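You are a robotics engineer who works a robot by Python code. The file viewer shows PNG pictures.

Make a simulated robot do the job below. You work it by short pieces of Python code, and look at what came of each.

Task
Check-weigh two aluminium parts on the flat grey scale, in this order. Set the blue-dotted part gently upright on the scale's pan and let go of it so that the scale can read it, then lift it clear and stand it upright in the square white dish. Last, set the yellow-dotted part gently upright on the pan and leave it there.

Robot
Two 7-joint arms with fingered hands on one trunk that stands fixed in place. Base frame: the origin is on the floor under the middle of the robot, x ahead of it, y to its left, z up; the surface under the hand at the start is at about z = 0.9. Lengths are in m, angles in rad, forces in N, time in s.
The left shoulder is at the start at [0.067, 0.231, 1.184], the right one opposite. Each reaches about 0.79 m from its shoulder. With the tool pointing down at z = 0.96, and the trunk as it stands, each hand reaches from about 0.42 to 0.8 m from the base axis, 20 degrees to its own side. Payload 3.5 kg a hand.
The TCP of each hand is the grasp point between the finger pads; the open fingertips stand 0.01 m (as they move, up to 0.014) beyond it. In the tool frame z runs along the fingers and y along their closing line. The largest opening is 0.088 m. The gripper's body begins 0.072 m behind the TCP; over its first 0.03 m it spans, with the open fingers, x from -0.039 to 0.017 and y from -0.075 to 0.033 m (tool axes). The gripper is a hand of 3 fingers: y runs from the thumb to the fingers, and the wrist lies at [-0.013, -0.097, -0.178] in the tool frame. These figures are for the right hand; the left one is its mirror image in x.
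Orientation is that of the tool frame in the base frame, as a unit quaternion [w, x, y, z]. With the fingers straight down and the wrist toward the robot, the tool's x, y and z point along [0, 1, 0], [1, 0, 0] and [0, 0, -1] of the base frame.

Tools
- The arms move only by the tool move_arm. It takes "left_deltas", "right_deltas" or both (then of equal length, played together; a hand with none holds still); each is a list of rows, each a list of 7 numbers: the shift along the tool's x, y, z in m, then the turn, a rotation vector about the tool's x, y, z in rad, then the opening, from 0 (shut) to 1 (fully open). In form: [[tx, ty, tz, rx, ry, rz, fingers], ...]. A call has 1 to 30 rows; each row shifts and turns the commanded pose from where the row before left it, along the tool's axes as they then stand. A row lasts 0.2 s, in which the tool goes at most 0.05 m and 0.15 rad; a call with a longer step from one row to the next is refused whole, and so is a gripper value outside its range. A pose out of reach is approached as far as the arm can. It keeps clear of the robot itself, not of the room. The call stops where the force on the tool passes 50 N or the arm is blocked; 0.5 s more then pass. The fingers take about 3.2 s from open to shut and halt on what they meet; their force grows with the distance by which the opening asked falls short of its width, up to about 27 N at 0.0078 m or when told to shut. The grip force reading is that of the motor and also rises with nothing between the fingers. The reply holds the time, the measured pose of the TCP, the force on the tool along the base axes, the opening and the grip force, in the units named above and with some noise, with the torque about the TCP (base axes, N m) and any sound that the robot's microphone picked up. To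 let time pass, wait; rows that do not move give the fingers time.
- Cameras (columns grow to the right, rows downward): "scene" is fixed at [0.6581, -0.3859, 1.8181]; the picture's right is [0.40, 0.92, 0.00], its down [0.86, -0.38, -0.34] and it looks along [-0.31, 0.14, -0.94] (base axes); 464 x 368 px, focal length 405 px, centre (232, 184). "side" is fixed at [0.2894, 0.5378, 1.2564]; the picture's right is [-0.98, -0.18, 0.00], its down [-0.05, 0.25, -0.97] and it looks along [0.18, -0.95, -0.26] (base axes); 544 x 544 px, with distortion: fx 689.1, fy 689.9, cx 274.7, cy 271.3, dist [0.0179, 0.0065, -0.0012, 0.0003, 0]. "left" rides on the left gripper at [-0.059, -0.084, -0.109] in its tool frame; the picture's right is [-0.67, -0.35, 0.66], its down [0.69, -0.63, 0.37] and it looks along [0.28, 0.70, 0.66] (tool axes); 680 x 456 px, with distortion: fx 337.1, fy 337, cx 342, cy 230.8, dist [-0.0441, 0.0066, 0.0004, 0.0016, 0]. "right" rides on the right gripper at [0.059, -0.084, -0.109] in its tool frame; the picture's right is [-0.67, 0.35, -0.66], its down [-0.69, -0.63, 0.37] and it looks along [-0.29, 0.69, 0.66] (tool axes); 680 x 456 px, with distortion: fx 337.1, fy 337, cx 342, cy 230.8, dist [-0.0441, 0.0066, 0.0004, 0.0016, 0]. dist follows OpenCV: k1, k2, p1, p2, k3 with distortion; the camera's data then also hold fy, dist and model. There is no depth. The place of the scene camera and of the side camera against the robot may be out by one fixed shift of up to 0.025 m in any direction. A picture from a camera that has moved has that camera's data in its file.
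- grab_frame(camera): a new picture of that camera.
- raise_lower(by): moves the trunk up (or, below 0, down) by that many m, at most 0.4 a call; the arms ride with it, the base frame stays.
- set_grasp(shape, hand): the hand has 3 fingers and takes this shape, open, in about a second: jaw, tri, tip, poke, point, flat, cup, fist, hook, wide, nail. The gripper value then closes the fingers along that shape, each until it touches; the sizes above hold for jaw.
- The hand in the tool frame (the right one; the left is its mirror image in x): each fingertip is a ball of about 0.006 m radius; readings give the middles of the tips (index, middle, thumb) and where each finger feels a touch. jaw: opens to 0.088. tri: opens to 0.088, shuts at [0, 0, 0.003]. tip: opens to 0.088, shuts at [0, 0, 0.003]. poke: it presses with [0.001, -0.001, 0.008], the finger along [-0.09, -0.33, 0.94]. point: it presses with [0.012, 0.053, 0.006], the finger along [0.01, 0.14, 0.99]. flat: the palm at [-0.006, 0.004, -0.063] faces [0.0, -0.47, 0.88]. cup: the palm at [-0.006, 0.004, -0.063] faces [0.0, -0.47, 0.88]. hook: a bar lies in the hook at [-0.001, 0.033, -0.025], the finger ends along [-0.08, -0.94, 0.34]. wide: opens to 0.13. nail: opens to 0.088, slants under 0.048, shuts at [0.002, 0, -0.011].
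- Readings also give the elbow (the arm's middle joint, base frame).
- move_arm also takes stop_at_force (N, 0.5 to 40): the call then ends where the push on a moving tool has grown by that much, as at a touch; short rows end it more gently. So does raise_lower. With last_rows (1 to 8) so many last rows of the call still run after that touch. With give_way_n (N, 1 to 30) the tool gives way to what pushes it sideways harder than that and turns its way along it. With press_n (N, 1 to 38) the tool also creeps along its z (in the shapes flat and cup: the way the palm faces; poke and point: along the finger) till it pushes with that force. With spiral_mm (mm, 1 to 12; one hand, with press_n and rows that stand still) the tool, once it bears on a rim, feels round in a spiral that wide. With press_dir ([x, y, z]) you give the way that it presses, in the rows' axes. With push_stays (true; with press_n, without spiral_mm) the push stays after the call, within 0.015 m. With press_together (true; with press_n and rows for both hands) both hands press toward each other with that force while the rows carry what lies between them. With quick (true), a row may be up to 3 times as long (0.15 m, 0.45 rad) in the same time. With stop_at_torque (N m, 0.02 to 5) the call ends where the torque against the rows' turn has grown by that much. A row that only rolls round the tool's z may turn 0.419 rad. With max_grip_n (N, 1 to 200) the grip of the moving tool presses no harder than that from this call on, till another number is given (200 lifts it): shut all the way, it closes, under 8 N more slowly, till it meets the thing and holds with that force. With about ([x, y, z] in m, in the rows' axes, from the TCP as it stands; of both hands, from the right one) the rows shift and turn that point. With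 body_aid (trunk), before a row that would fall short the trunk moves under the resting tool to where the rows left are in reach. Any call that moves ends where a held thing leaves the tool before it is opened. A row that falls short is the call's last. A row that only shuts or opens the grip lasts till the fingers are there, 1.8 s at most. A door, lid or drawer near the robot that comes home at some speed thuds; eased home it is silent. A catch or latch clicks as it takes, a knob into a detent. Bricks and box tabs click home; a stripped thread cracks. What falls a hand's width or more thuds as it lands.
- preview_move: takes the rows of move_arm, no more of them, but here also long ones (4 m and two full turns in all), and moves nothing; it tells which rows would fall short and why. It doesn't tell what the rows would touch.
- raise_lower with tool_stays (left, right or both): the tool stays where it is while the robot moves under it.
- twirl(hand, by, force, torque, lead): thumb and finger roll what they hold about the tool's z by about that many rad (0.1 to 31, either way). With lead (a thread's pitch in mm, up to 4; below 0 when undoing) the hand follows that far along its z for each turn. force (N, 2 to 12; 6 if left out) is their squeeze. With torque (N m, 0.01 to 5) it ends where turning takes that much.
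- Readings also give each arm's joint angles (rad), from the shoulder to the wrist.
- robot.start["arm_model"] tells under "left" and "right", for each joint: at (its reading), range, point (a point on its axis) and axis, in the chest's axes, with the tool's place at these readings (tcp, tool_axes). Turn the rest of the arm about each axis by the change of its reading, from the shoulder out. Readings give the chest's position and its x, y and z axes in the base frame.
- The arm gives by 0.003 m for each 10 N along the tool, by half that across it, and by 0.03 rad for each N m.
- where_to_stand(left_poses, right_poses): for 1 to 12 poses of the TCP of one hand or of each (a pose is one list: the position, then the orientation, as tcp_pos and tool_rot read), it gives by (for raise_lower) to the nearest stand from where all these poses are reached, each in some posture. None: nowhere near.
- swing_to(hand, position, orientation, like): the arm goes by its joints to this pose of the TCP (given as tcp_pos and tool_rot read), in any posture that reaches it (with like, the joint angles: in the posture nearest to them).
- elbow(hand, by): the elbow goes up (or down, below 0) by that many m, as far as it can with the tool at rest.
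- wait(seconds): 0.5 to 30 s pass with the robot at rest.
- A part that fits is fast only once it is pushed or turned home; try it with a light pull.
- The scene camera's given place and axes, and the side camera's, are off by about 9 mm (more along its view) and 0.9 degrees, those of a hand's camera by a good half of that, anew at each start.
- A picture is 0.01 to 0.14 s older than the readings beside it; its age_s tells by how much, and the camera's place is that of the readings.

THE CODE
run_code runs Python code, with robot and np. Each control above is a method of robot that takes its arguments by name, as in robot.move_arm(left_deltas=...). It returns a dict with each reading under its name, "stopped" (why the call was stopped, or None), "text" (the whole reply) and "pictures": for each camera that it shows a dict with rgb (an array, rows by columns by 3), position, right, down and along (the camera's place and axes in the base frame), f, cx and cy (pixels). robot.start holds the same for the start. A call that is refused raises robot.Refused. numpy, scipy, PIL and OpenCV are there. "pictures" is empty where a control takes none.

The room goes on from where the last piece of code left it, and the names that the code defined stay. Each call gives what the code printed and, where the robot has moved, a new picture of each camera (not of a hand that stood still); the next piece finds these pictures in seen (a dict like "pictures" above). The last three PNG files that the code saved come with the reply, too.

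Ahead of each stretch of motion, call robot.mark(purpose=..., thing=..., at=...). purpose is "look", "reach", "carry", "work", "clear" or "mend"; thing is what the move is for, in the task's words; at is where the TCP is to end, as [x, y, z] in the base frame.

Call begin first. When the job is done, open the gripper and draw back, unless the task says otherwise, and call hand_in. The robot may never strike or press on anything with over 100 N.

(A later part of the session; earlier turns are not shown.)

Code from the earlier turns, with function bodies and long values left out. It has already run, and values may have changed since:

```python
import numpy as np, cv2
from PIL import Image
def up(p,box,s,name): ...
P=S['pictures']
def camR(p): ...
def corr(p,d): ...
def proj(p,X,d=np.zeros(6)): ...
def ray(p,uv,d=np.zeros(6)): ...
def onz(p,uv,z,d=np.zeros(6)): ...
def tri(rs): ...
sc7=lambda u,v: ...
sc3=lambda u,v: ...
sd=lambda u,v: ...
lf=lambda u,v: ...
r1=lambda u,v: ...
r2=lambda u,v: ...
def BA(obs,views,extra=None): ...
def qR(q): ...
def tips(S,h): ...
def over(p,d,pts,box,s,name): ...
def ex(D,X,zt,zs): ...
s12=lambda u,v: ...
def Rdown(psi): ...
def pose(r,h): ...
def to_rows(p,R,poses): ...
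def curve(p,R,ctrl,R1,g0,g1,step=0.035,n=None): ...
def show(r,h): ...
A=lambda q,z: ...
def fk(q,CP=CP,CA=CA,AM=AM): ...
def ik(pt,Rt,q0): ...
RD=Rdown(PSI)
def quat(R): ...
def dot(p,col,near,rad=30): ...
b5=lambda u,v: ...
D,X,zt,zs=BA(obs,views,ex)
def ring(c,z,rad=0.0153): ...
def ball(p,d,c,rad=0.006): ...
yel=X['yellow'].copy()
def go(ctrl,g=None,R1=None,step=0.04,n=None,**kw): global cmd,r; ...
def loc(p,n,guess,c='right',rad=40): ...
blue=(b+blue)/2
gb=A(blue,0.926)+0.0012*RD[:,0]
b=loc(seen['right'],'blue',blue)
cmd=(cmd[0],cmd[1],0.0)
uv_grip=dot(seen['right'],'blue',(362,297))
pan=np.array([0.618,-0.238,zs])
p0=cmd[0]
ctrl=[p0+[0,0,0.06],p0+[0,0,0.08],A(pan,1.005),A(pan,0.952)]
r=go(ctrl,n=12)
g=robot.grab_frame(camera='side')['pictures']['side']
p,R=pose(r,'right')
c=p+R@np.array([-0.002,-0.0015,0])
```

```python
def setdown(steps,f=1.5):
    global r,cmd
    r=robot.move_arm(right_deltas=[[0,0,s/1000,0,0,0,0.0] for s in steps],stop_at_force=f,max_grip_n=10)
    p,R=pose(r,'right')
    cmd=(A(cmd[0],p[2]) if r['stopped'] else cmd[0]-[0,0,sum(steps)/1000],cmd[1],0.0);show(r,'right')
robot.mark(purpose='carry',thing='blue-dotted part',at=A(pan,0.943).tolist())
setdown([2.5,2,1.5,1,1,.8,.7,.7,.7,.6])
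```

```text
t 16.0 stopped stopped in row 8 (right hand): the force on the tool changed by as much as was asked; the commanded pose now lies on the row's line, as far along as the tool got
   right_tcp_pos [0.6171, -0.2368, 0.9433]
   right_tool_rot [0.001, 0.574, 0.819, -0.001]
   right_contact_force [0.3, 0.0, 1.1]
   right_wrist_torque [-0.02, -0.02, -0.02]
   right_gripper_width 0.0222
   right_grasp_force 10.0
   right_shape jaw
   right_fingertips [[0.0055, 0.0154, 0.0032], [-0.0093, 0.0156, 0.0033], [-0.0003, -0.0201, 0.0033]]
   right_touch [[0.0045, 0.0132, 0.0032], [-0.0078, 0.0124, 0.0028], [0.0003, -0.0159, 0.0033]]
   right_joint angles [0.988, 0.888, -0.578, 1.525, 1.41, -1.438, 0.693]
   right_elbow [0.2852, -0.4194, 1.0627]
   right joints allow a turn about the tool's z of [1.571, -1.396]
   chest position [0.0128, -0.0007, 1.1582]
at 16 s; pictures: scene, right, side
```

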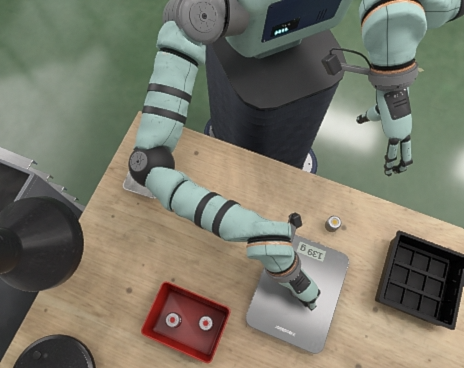

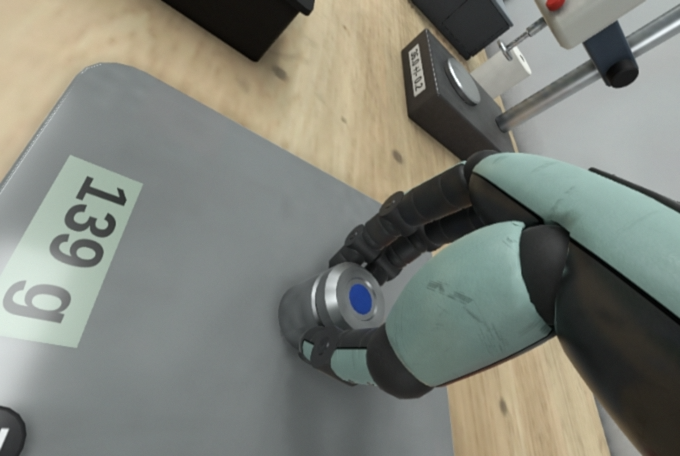

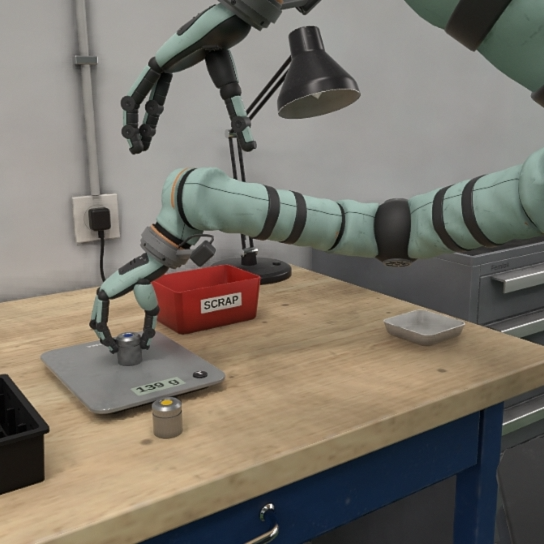

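```python
robot.mark(purpose='clear',thing='blue-dotted part',at=cmd[0].tolist())
r=robot.move_arm(right_deltas=[[0,0,0,0,0,0,0.7]]);cmd=(cmd[0],cmd[1],0.7);show(r,'right')
g=robot.grab_frame(camera='right')['pictures']['right'];Image.fromarray(g['rgb']).save('a.png')
r=robot.wait(seconds=2.0);show(r,'right')
```

```text
t 17.4 stopped None
   right_tcp_pos [0.6175, -0.2384, 0.9441]
   right_tool_rot [0.001, 0.574, 0.819, -0.001]
   right_contact_force [0.1, -0.3, -0.5]
   right_mean force [0.08, -0.02, 0.02]
   right_wrist_torque [-0.02, -0.01, -0.02]
   right_gripper_width 0.0612
   right_grasp_force 0.1
   right_shape jaw
   right_fingertips [[0.0066, 0.0359, 0.0037], [-0.0086, 0.0366, 0.0024], [-0.0006, -0.0373, 0.0028]]
   right_joint angles [0.988, 0.888, -0.578, 1.524, 1.412, -1.438, 0.689]
   right_elbow [0.2852, -0.4194, 1.0627]
   right joints allow a turn about the tool's z of [1.571, -1.396]
   chest position [0.0129, -0.0007, 1.1583]
t 19.4 stopped None
   right_tcp_pos [0.6176, -0.2384, 0.9441]
   right_tool_rot [0.001, 0.574, 0.819, -0.001]
   right_contact_force [0.7, 0.3, -0.3]
   right_mean force [0.03, -0.14, -0.17]
   right_wrist_torque [0.01, 0.01, -0.02]
   right_gripper_width 0.0617
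   right_grasp_force 0.1
   right_shape jaw
   right_fingertips [[0.0066, 0.0359, 0.0037], [-0.0086, 0.0366, 0.0024], [0.0009, -0.0377, 0.0036]]
   right_joint angles [0.988, 0.888, -0.578, 1.524, 1.412, -1.438, 0.689]
   right_elbow [0.2852, -0.4194, 1.0627]
   chest position [0.0129, -0.0007, 1.1583]
at 19 s; pictures: scene, right, side, a.png
```

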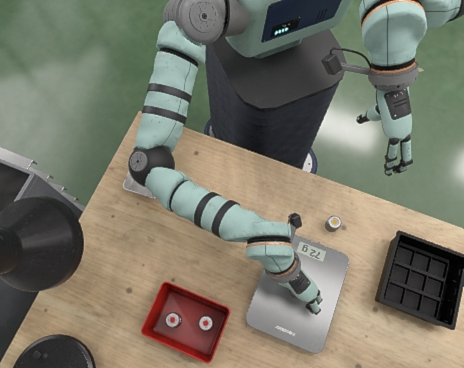

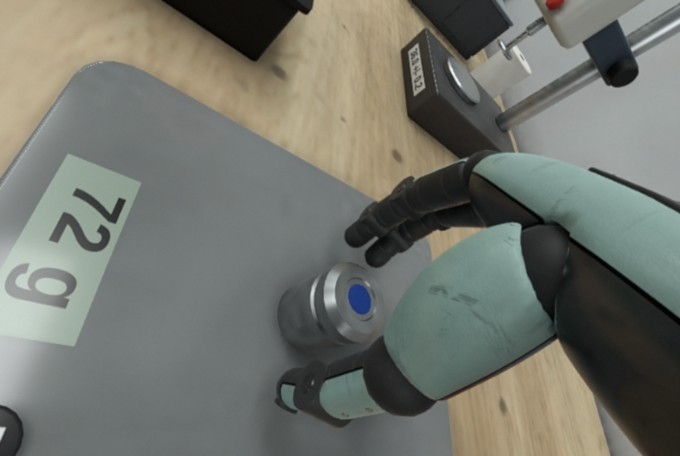

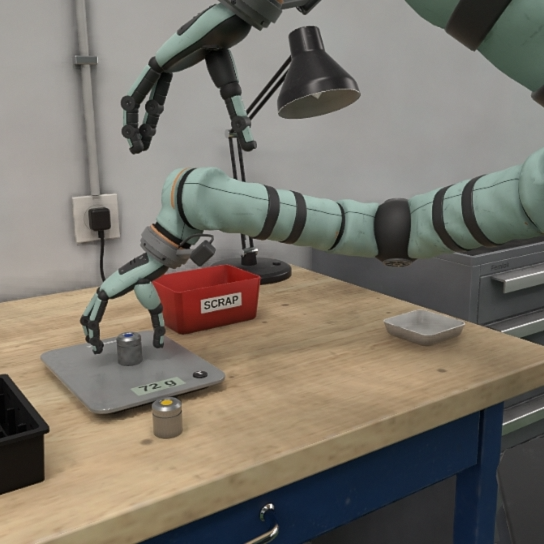

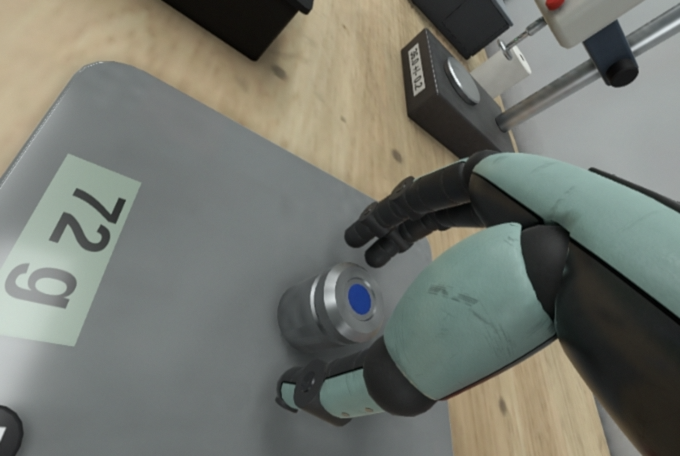

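```python
robot.mark(purpose='reach',thing='blue-dotted part',at=cmd[0].tolist())
r=robot.move_arm(right_deltas=[[0,0,0,0,0,0,0.0]],max_grip_n=10);cmd=(A(cmd[0],0.9437),cmd[1],0.0);show(r,'right')
print('cab',tri([ray(P['scene'],sc3(100,522),D['scene']),ray(P['side'],sd(1418,90),D['side'])]))
cs=[tri([ray(P['side'],a,D['side']),ray(P['scene'],b,D['scene'])]) for a,b in [(s12(1138,340),sc3(415,470)),(s12(690,482),sc3(508,496)),(s12(163,312),sc3(470,593))]]
print(cs);dish=(cs[0]+cs[2])/2;print(dish)
p0=cmd[0]
ctrl=[p0+[0,0,0.07],A(p0*0.7+dish*0.3,1.0),A(dish,1.02),A(dish,0.965)]
W=curve(p0,RD,ctrl,RD,0,0,step=0.042)
print(len(W))
W+=[(A(q,z),RD,0) for q,z in [(dish,.926),(dish,.975),(yel,.97),(yel,.925),(yel,.98),(pan,.98),(pan,.944),(pan,1.06)]]
print(robot.preview_move(right_deltas=to_rows(p0,RD,W))['text'])
```

```text
t 21.6 stopped None
   right_tcp_pos [0.6176, -0.2384, 0.9438]
   right_tool_rot [0.001, 0.574, 0.819, -0.001]
   right_contact_force [0.6, 0.0, 0.7]
   right_mean force [-0.02, 0.08, -0.07]
   right_wrist_torque [0.02, -0.01, -0.02]
   right_gripper_width 0.0239
   right_grasp_force 10.3
   right_shape jaw
   right_fingertips [[0.0053, 0.0159, 0.0036], [-0.0096, 0.0156, 0.0025], [-0.0004, -0.0209, 0.0025]]
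   right_touch [[0.0039, 0.0118, 0.0023], [-0.0076, 0.0123, 0.004], [0.0, -0.0172, 0.0023]]
   right_joint angles [0.988, 0.888, -0.578, 1.524, 1.41, -1.438, 0.689]
   right_elbow [0.2852, -0.4194, 1.0627]
   right joints allow a turn about the tool's z of [1.571, -1.396]
   chest position [0.013, -0.0007, 1.1582]
cab [ 0.1581 -0.6779  0.9641]
[array([ 0.1872, -0.4502,  0.9217]), array([ 0.2402, -0.3894,  0.9227]), array([ 0.3031, -0.4441,  0.9215])]
[ 0.2452 -0.4471  0.9216]
18
every row is in reach
right fingertips at the last pose, as now bent (base frame): [[0.631, -0.228, 1.057], [0.636, -0.241, 1.057], [0.598, -0.245, 1.058]]
at 22 s; pictures: scene, right, side
```

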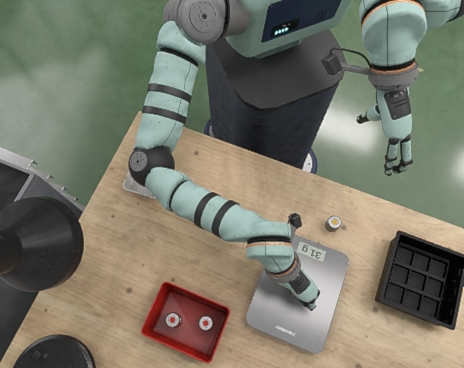

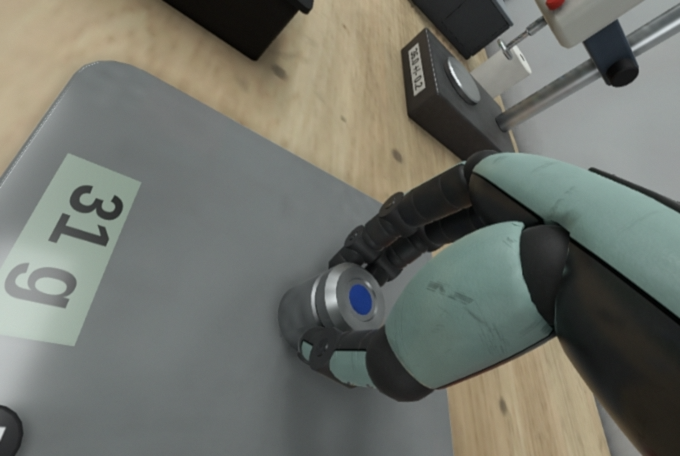

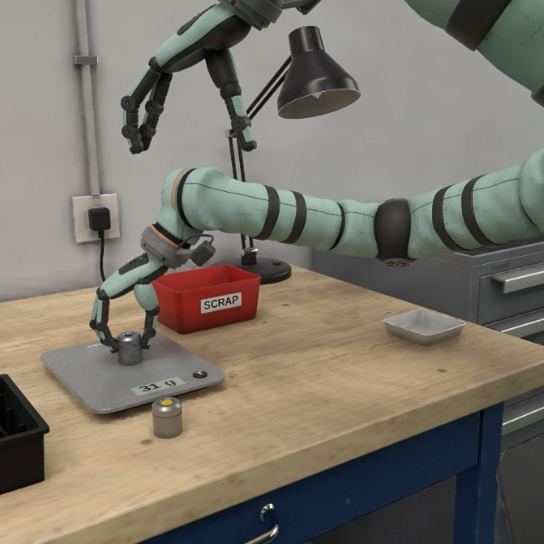

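```python
dt=dish+0.002*RD[:,0]+0.001*RD[:,1]
ctrl=[p0+[0,0,0.08],A(p0*0.8+dish*0.2,1.0),A(dt,1.02),A(dt,0.962)]
robot.mark(purpose='carry',thing='blue-dotted part',at=A(dt,0.928).tolist())
r=go(ctrl,step=0.042)
```

```text
t 25.5 stopped None
   right_tcp_pos [0.2455, -0.4452, 0.9631]
   right_tool_rot [-0.001, 0.575, 0.818, 0.0]
   right_contact_force [-0.1, 0.9, -1.1]
   right_wrist_torque [0.0, 0.0, -0.01]
   right_gripper_width 0.0233
   right_grasp_force 9.8
   right_shape jaw
   right_fingertips [[0.0056, 0.0149, 0.0034], [-0.0096, 0.0156, 0.0025], [-0.0004, -0.0209, 0.0025]]
   right_touch [[0.0044, 0.0121, 0.0026], [-0.0077, 0.0121, 0.0032], [-0.0003, -0.0176, 0.002]]
   right_joint angles [-0.658, 0.88, 0.967, 2.361, 2.004, -1.581, 0.188]
   right_elbow [-0.1152, -0.4768, 1.0429]
   right joints allow a turn about the tool's z of [0.349, -1.571]
   chest position [0.0101, -0.0021, 1.1588]
   aim [ 0.2454 -0.4449  0.962 ]
at 26 s; pictures: scene, right, side
```

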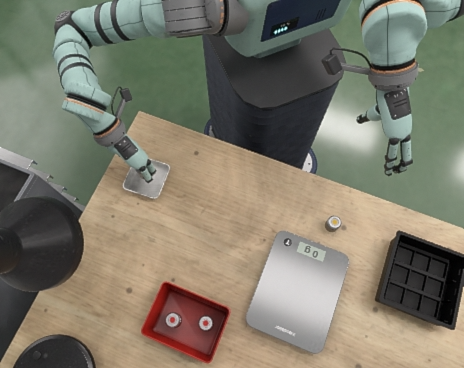

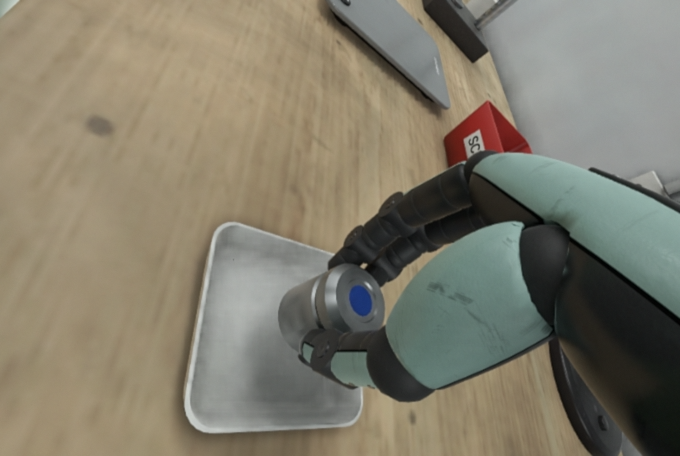

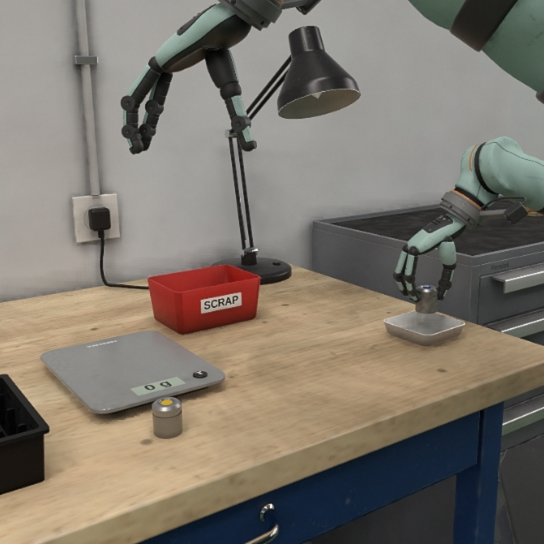

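```python
cs=np.array([onz(seen['right'],uv,0.9218,D['right']) for uv in [(221,226),(192,425),(357,422)]]);dc=(cs[0]+cs[2])/2
p,R=pose(r,'right');c=p+R@np.array([-0.002,-0.002,0]);print(cs,dc,c)
assert np.linalg.norm((dc-c)[:2])<0.005
robot.mark(purpose='carry',thing='blue-dotted part',at=A(dt,0.928).tolist())
setdown([3,5,5,5,4.5,3.5,2.5,1.8,1.2,1,.8,.8,.8,.8,.8,.8,.8,.8])
```

```text
[[ 0.2406 -0.3892  0.9218]
 [ 0.1866 -0.4522  0.9218]
 [ 0.2473 -0.5073  0.9218]] [ 0.244  -0.4482  0.9218] [ 0.2443 -0.4478  0.9631]
t 28.8 stopped stopped in row 14 (right hand): the force on the tool changed by as much as was asked; the commanded pose now lies on the row's line, as far along as the tool got
   right_tcp_pos [0.2452, -0.4462, 0.9287]
   right_tool_rot [-0.001, 0.575, 0.818, 0.0]
   right_contact_force [-0.8, 0.6, -1.2]
   right_wrist_torque [0.01, 0.01, -0.01]
   right_gripper_width 0.0228
   right_grasp_force 9.9
   right_shape jaw
   right_fingertips [[0.0056, 0.0149, 0.0034], [-0.0096, 0.0156, 0.0025], [-0.0003, -0.0206, 0.0027]]
   right_touch [[0.0046, 0.0119, 0.0031], [-0.008, 0.0119, 0.0029], [-0.0004, -0.0171, 0.0027]]
   right_joint angles [-0.628, 0.808, 0.866, 2.346, 1.901, -1.555, 0.12]
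   right_elbow [-0.1143, -0.4637, 1.0219]
   right joints allow a turn about the tool's z of [0.524, -4.014]
   chest position [0.0101, -0.002, 1.1588]
at 29 s; pictures: scene, right, side
```

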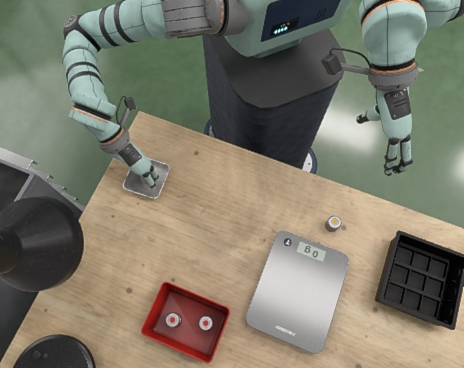

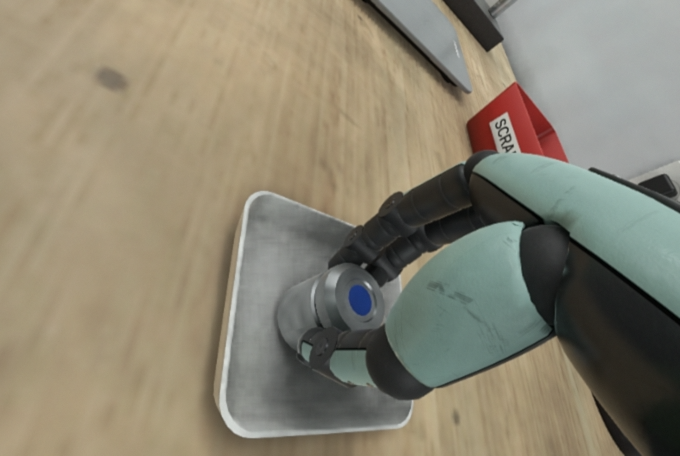

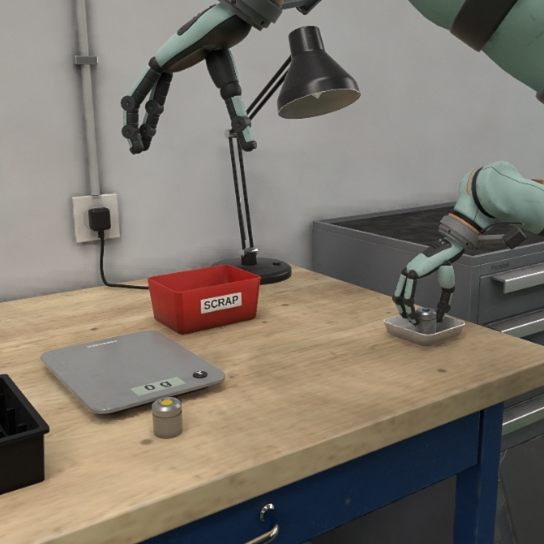

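```python
r=robot.wait(seconds=0.6);show(r,'right')
up(seen['right'],(240,230,420,400),6,'a.png')
```

```text
t 29.4 stopped None
   right_tcp_pos [0.2452, -0.4461, 0.9287]
   right_tool_rot [-0.001, 0.575, 0.818, 0.0]
   right_contact_force [-0.1, 0.0, -0.4]
   right_mean force [-0.02, 0.08, 0.12]
   right_wrist_torque [-0.01, -0.03, -0.02]
   right_gripper_width 0.0228
   right_grasp_force 10.1
   right_shape jaw
   right_fingertips [[0.0056, 0.0149, 0.0034], [-0.0096, 0.0156, 0.0025], [-0.0003, -0.0206, 0.0027]]
   right_touch [[0.0032, 0.0111, 0.0032], [-0.0078, 0.0121, 0.0034], [0.0002, -0.0167, 0.0026]]
   right_joint angles [-0.628, 0.808, 0.866, 2.346, 1.901, -1.555, 0.12]
   right_elbow [-0.1143, -0.4637, 1.0219]
   chest position [0.0101, -0.002, 1.1588]
at 29 s; pictures: scene, side, a.png
```

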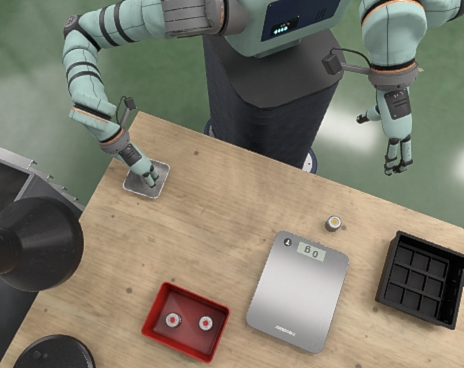

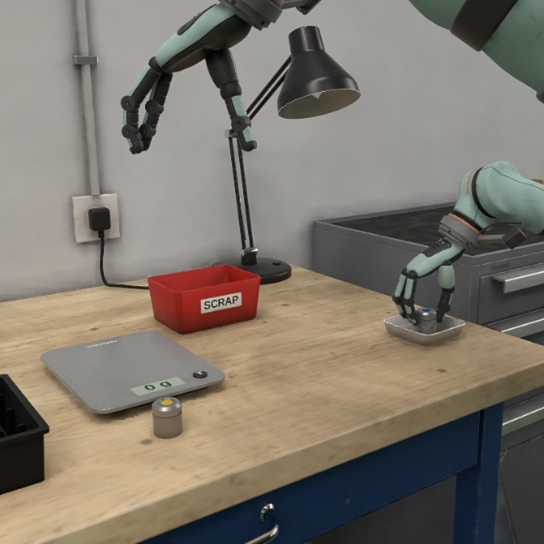

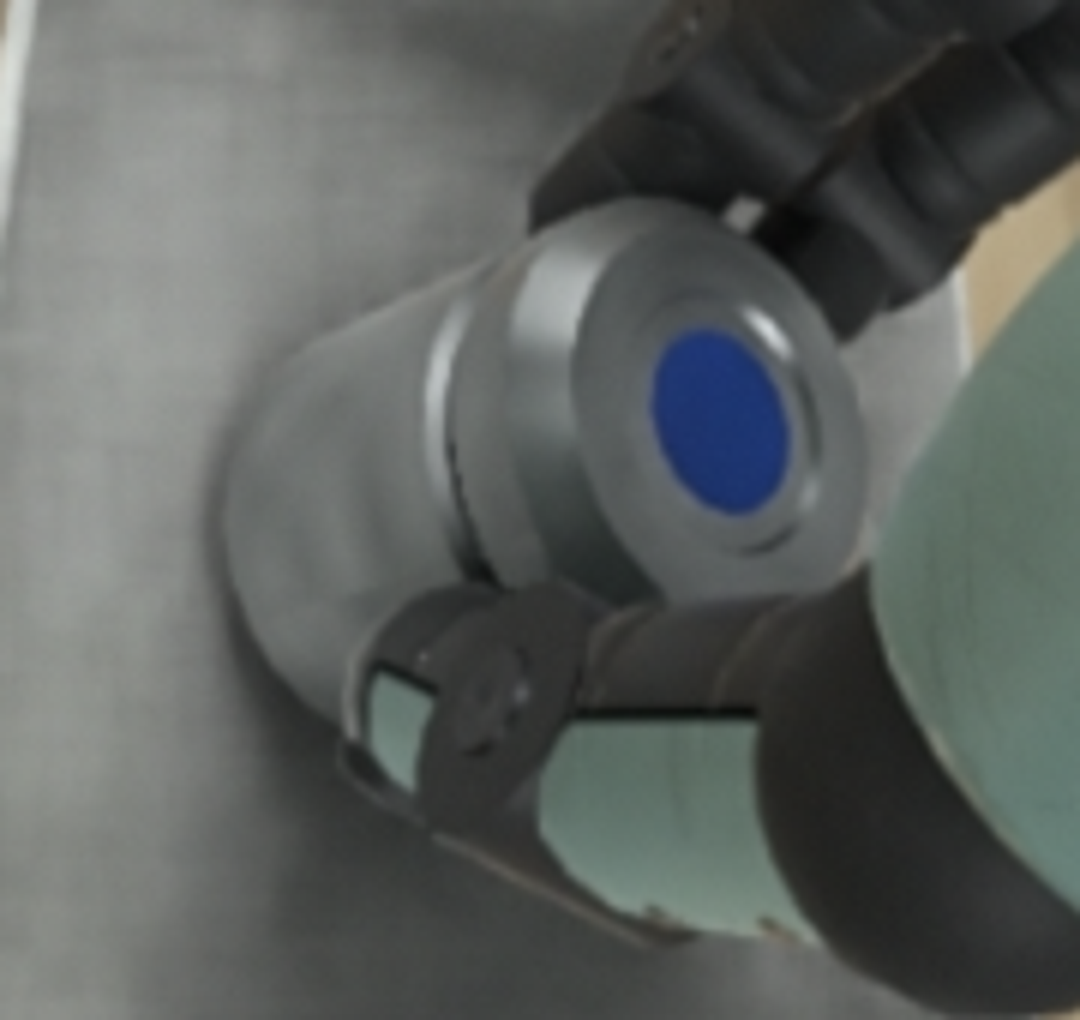

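```python
y1=loc(seen['side'],'yellow',yel,'side',10);y2=loc(seen['scene'],'yellow',yel,'scene',6);print(y1,y2)
yel=np.array([0.5174,-0.0988,0.9344]);gy=A(yel,0.925)+0.0015*RD[:,0]+0.001*RD[:,1]
p0=cmd[0];p1=A(p0,0.968)
c2=[p1+[0.01,0.01,0.03],A(gy,1.01),A(gy,0.96)]
W=curve(p0,RD,[p1],RD,.53,.53,n=4)+curve(p1,RD,c2,RD,.53,.58,step=0.045)
W+=[(A(q,z),RD,0.5) for q,z in [(gy,.925),(gy,.98),(pan,.99),(pan,.944),(pan,1.06)]]
t=robot.preview_move(right_deltas=to_rows(p0,RD,W))['text'];print(len(W),t)
if t.startswith('every'):
    robot.mark(purpose='clear',thing='blue-dotted part',at=p1.tolist())
    r=robot.move_arm(right_deltas=[[0,0,0,0,0,0,0.53]]+to_rows(p0,RD,W[:4]));cmd=W[3];show(r,'right')
    if not r['stopped']:
        robot.mark(purpose='reach',thing='yellow-dotted part',at=A(gy,0.96).tolist())
        r=go(c2,g=0.58,step=0.045)
```

```text
[ 0.5174 -0.0978  0.9344] [ 0.5184 -0.0996  0.9344]
25 every row is in reach
right fingertips at the last pose, as now bent (base frame): [[0.63, -0.227, 1.056], [0.636, -0.241, 1.056], [0.598, -0.245, 1.056]]
t 31.9 stopped None
   right_tcp_pos [0.2449, -0.445, 0.9687]
   right_tool_rot [-0.001, 0.575, 0.818, 0.0]
   right_contact_force [-0.3, -0.5, 0.4]
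   right_wrist_torque [0.01, 0.03, -0.02]
   right_gripper_width 0.0467
   right_grasp_force 0.0
   right_shape jaw
   right_fingertips [[0.0048, 0.029, 0.0032], [-0.009, 0.0283, 0.0038], [-0.0001, -0.03, 0.0038]]
   right_joint angles [-0.681, 0.902, 0.986, 2.361, 2.019, -1.562, 0.19]
   right_elbow [-0.1144, -0.4794, 1.0505]
   right joints allow a turn about the tool's z of [0.349, -1.396]
   chest position [0.0101, -0.002, 1.1588]
t 35.6 stopped None
   right_tcp_pos [0.5187, -0.0979, 0.9591]
   right_tool_rot [-0.001, 0.573, 0.819, 0.0]
   right_contact_force [-0.2, 0.0, -0.1]
   right_wrist_torque [0.03, -0.01, -0.01]
   right_gripper_width 0.0509
   right_grasp_force 0.0
   right_shape jaw
   right_fingertips [[0.0054, 0.0315, 0.003], [-0.0095, 0.0308, 0.003], [-0.0001, -0.0311, 0.0027]]
   right_joint angles [1.086, 0.81, -0.799, 1.965, 1.34, -1.709, 1.358]
   right_elbow [0.3063, -0.3933, 1.0665]
   right joints allow a turn about the tool's z of [1.047, -2.269]
   chest position [0.0134, -0.001, 1.1593]
   aim [ 0.5178 -0.097   0.96  ]
at 36 s; pictures: scene, right, side
```

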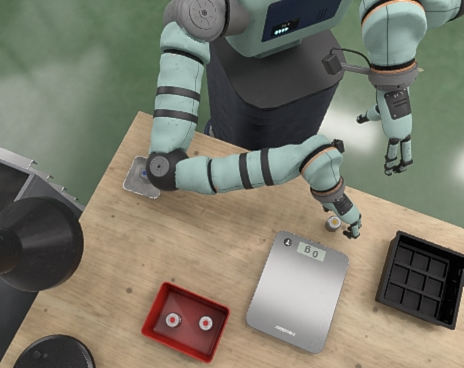

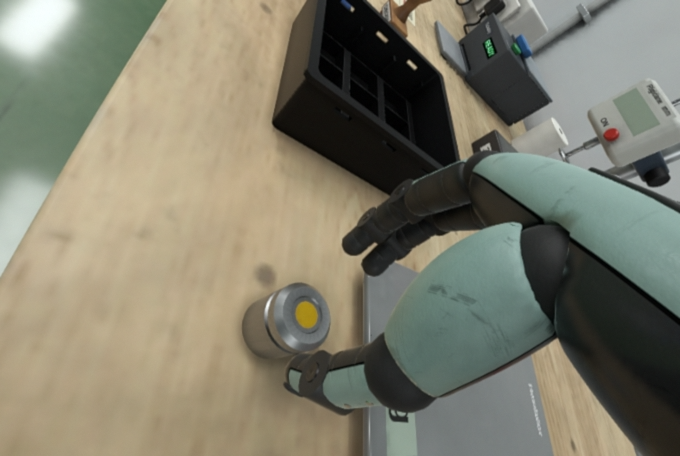

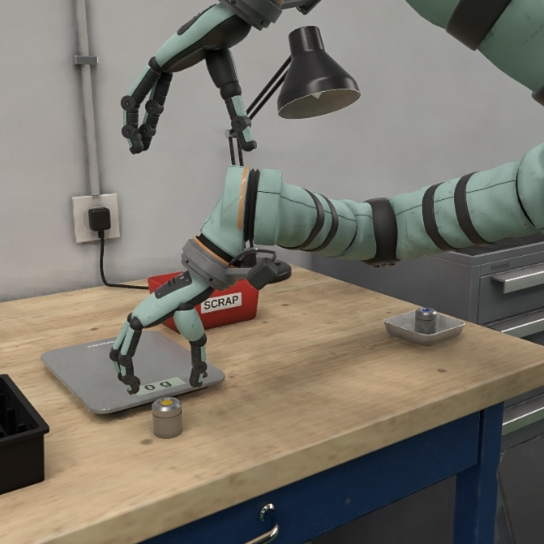

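```python
b=loc(seen['right'],'yellow',yel,rad=20);print(b)
assert np.linalg.norm(b-yel)<0.004
yel=(b+yel)/2;gy=A(yel,0.925)+0.0015*RD[:,0]+0.001*RD[:,1]
robot.mark(purpose='reach',thing='yellow-dotted part',at=gy.tolist())
r=go([gy],g=0.53,n=5)
b=loc(robot.grab_frame(camera='right')['pictures']['right'],'yellow',yel,rad=22);print(b)
if np.linalg.norm(b-yel)<0.004 and not r['stopped']:
    r=robot.move_arm(right_deltas=[[0,0,0,0,0,0,0.0]],max_grip_n=10);cmd=(cmd[0],cmd[1],0.0);show(r,'right')
```

```text
[ 0.5159 -0.099   0.9344]
t 37.0 stopped None
   right_tcp_pos [0.5161, -0.0968, 0.924]
   right_tool_rot [-0.001, 0.573, 0.819, 0.0]
   right_contact_force [0.2, 0.0, -0.3]
   right_wrist_torque [-0.02, 0.0, 0.0]
   right_gripper_width 0.0467
   right_grasp_force 0.1
   right_shape jaw
   right_fingertips [[0.0054, 0.0293, 0.0028], [-0.009, 0.03, 0.0032], [0.0003, -0.0296, 0.0021]]
   right_joint angles [1.019, 0.782, -0.827, 1.948, 1.232, -1.644, 1.328]
   right_elbow [0.3012, -0.3925, 1.0443]
   right joints allow a turn about the tool's z of [1.047, -2.443]
   chest position [0.0134, -0.0009, 1.1593]
   aim [ 0.5171 -0.0972  0.925 ]
[ 0.5176 -0.0994  0.9344]
t 38.7 stopped None
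   right_tcp_pos [0.5161, -0.0969, 0.9239]
   right_tool_rot [-0.001, 0.573, 0.819, 0.0]
   right_contact_force [0.0, 1.1, -0.2]
   right_mean force [0.16, 0.19, 0.22]
   right_wrist_torque [-0.01, 0.0, -0.01]
   right_gripper_width 0.0247
   right_grasp_force 9.7
   right_shape jaw
   right_fingertips [[0.0049, 0.0152, 0.0033], [-0.0085, 0.0171, 0.0032], [0.0002, -0.0202, 0.0018]]
   right_touch [[0.0031, 0.0138, 0.0027], [-0.0077, 0.0132, 0.0025], [0.0, -0.0164, 0.0022]]
   right_joint angles [1.019, 0.784, -0.827, 1.95, 1.232, -1.644, 1.326]
   right_elbow [0.3012, -0.3925, 1.0443]
   right joints allow a turn about the tool's z of [1.047, -2.443]
   chest position [0.0135, -0.001, 1.1593]
at 39 s; pictures: scene, right, side
```

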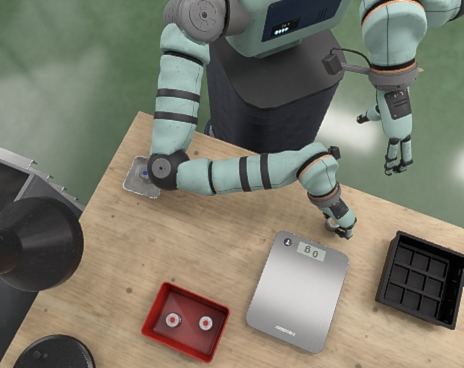

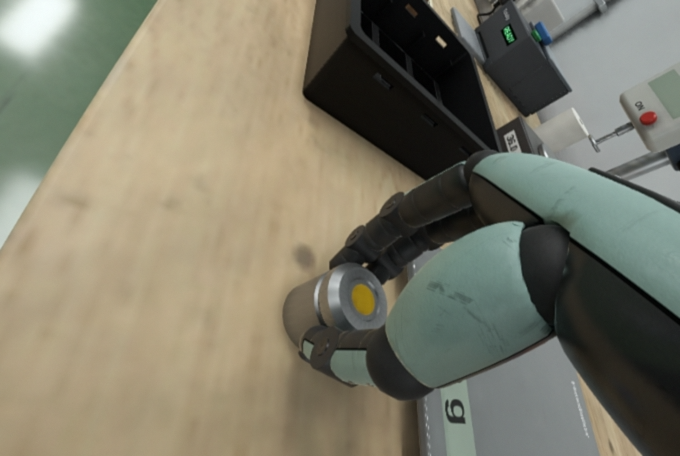

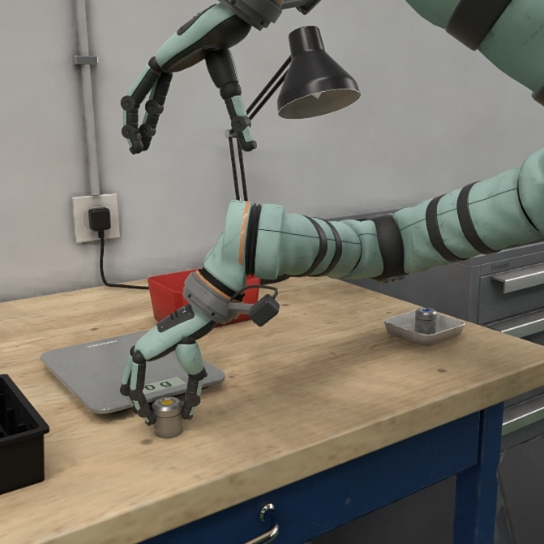

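```python
u0=dot(seen['right'],'yellow',(363,299),20)
p0=cmd[0]
ctrl=[p0+[0,0,0.05],p0+[0,0,0.07],A(pan,1.0),A(pan,0.951)]
robot.mark(purpose='carry',thing='yellow-dotted part',at=A(pan,0.942).tolist())
r=go(ctrl,n=12)
u1=dot(robot.grab_frame(camera='right')['pictures']['right'],'yellow',u0,22);print(u0,u1)
if not r['stopped'] and np.hypot(u1[0]-u0[0],u1[1]-u0[1])<6:
    setdown([2.5,2,1.5,1,.8,.7,.7,.7,.7,.6,.6])
```

```text
t 41.5 stopped None
   right_tcp_pos [0.6192, -0.2373, 0.9512]
   right_tool_rot [-0.001, 0.573, 0.819, 0.0]
   right_contact_force [-0.9, 0.3, -0.1]
   right_wrist_torque [-0.01, 0.0, 0.0]
   right_gripper_width 0.0235
   right_grasp_force 9.7
   right_shape jaw
   right_fingertips [[0.0049, 0.0152, 0.0033], [-0.0085, 0.0171, 0.0032], [0.0002, -0.0202, 0.0018]]
   right_touch [[0.0027, 0.0123, 0.0025], [-0.0088, 0.0128, 0.0028], [-0.0002, -0.0159, 0.0019]]
   right_joint angles [1.012, 0.915, -0.611, 1.525, 1.435, -1.417, 0.696]
   right_elbow [0.2869, -0.4283, 1.0707]
   right joints allow a turn about the tool's z of [1.571, -1.396]
   chest position [0.0137, -0.0014, 1.1595]
   aim [ 0.618 -0.238  0.951]
(np.float64(363.23189823874753), np.float64(299.5489236790607)) (np.float64(362.72736030828514), np.float64(299.96242774566474))
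t 43.6 stopped stopped in row 8 (right hand): the force on the tool changed by as much as was asked; the commanded pose now lies on the row's line, as far along as the tool got
   right_tcp_pos [0.6183, -0.2379, 0.9423]
   right_tool_rot [-0.001, 0.573, 0.819, 0.0]
   right_contact_force [0.5, -0.1, 0.8]
   right_wrist_torque [0.04, -0.01, 0.03]
   right_gripper_width 0.0235
   right_grasp_force 10.0
   right_shape jaw
   right_fingertips [[0.0049, 0.0152, 0.0033], [-0.0085, 0.0171, 0.0032], [0.0002, -0.0202, 0.0018]]
   right_touch [[0.0028, 0.0129, 0.0033], [-0.0084, 0.0129, 0.0034], [0.0005, -0.0159, 0.0023]]
   right_joint angles [1.0, 0.904, -0.614, 1.517, 1.415, -1.398, 0.684]
   right_elbow [0.2839, -0.424, 1.0662]
   right joints allow a turn about the tool's z of [1.745, -1.396]
   chest position [0.0135, -0.0014, 1.1595]
at 44 s; pictures: scene, right, side
```

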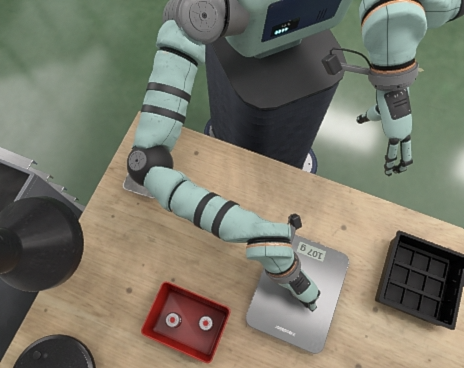

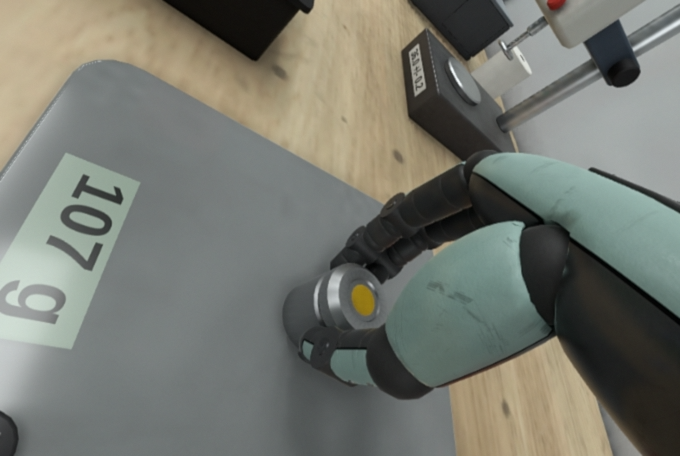

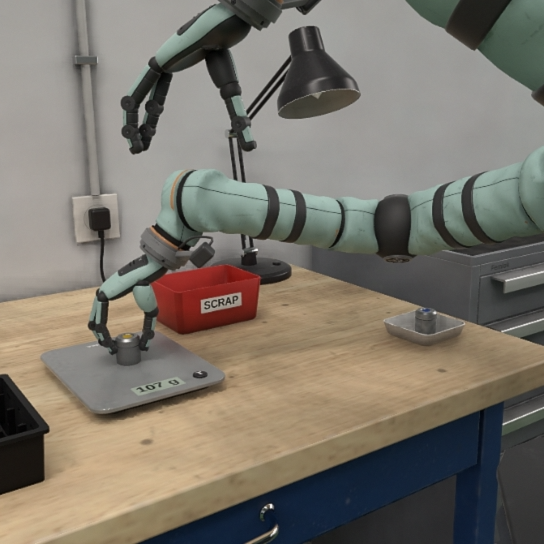

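```python
p0=cmd[0];end=np.array([0.53,-0.265,1.06])
W=curve(p0,RD,[p0+[0,0,0.06],p0+[0,0,0.11],end],RD,0.65,1.0,n=9)
rows=[[0,0,0,0,0,0,0.65]]+to_rows(p0,RD,W)
t=robot.preview_move(right_deltas=rows)['text'];print(t)
if t.startswith('every'):
    robot.mark(purpose='clear',thing='yellow-dotted part',at=end.tolist())
    r=robot.move_arm(right_deltas=rows);cmd=W[-1];show(r,'right')
    G={c:robot.grab_frame(camera=c)['pictures'][c] for c in ('left','side')}
    up(G['side'],(0,230,544,480),3,'a.png');up(G['left'],(440,40,680,380),3,'b.png')
```

```text
every row is in reach
right fingertips at the last pose, as now bent (base frame): [[0.544, -0.255, 1.056], [0.549, -0.267, 1.056], [0.511, -0.272, 1.057]]
t 47.0 stopped None
   right_tcp_pos [0.5308, -0.2661, 1.0606]
   right_tool_rot [0.001, 0.574, 0.819, 0.001]
   right_contact_force [-0.1, -0.2, 0.1]
   right_wrist_torque [0.01, 0.02, -0.01]
   right_gripper_width 0.088
   right_grasp_force 0.1
   right_shape jaw
   right_fingertips [[0.0051, 0.0487, 0.0018], [-0.0096, 0.049, 0.0034], [0.0001, -0.0494, 0.001]]
   right_joint angles [1.037, 1.253, -0.511, 1.899, 1.768, -1.606, 0.935]
   right_elbow [0.2373, -0.4858, 1.1411]
   right joints allow a turn about the tool's z of [2.094, -1.571]
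   chest position [0.0122, -0.002, 1.1592]
at 47 s; pictures: scene, right, side, a.png, b.png
```

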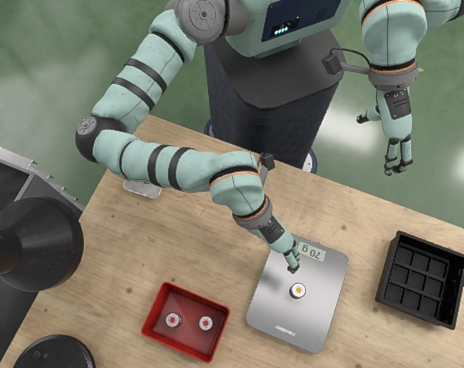

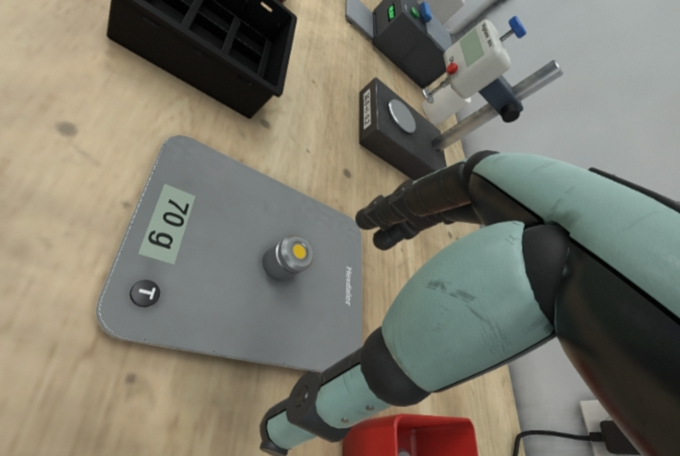

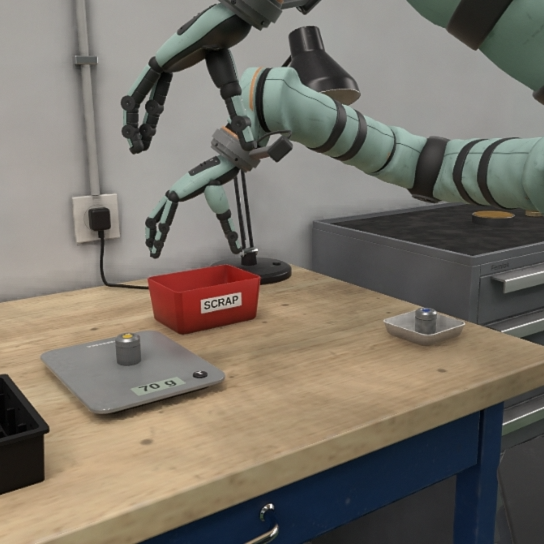

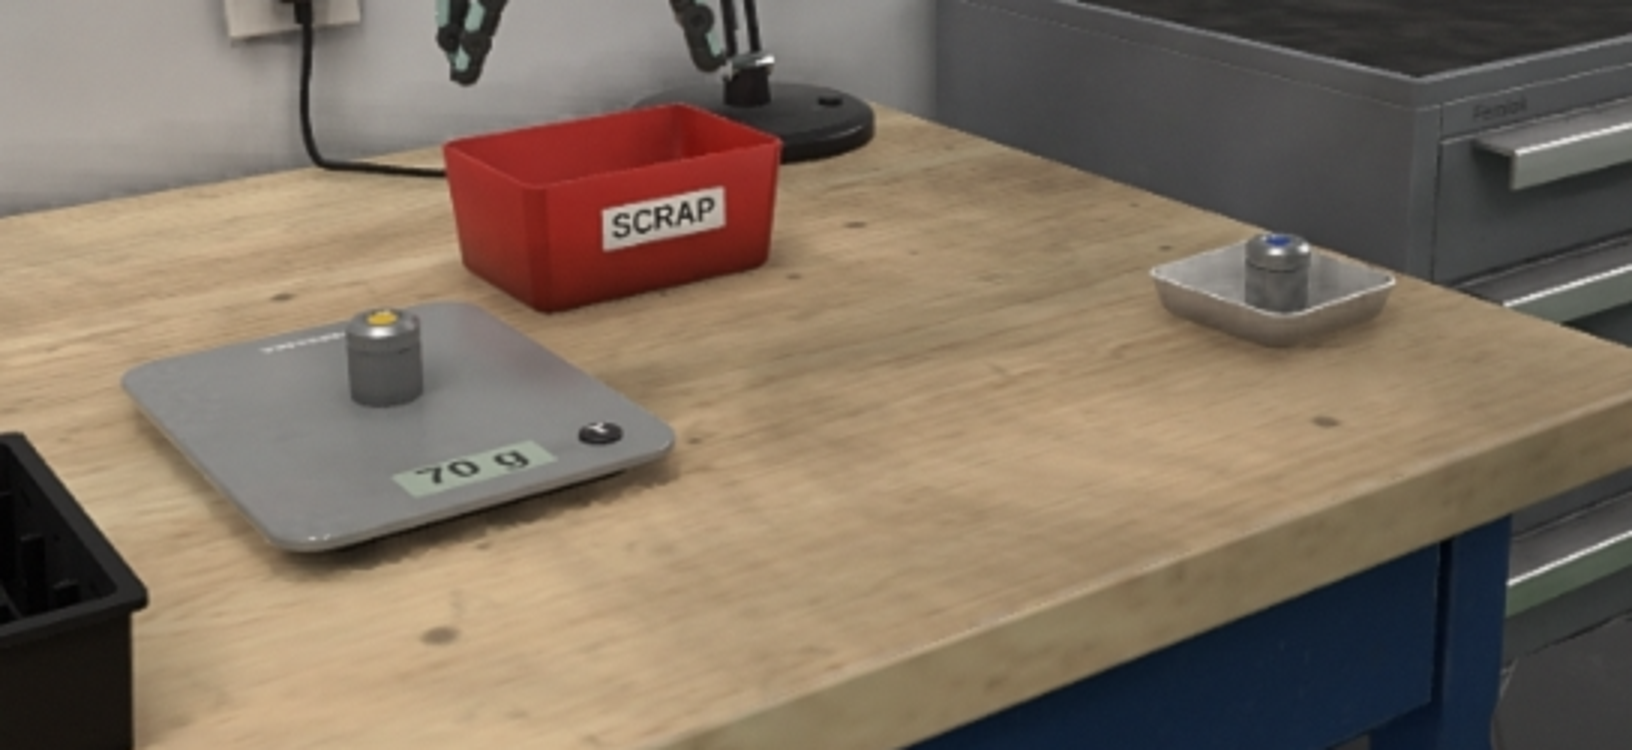

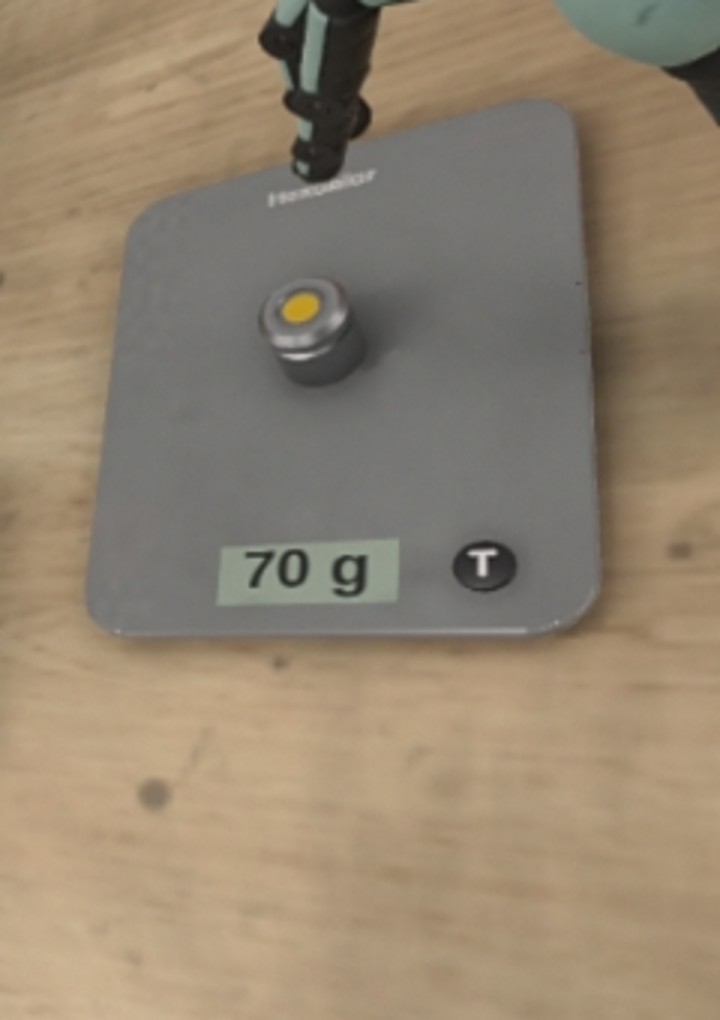

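Request:
hand_in()

```text
Handed in.
```

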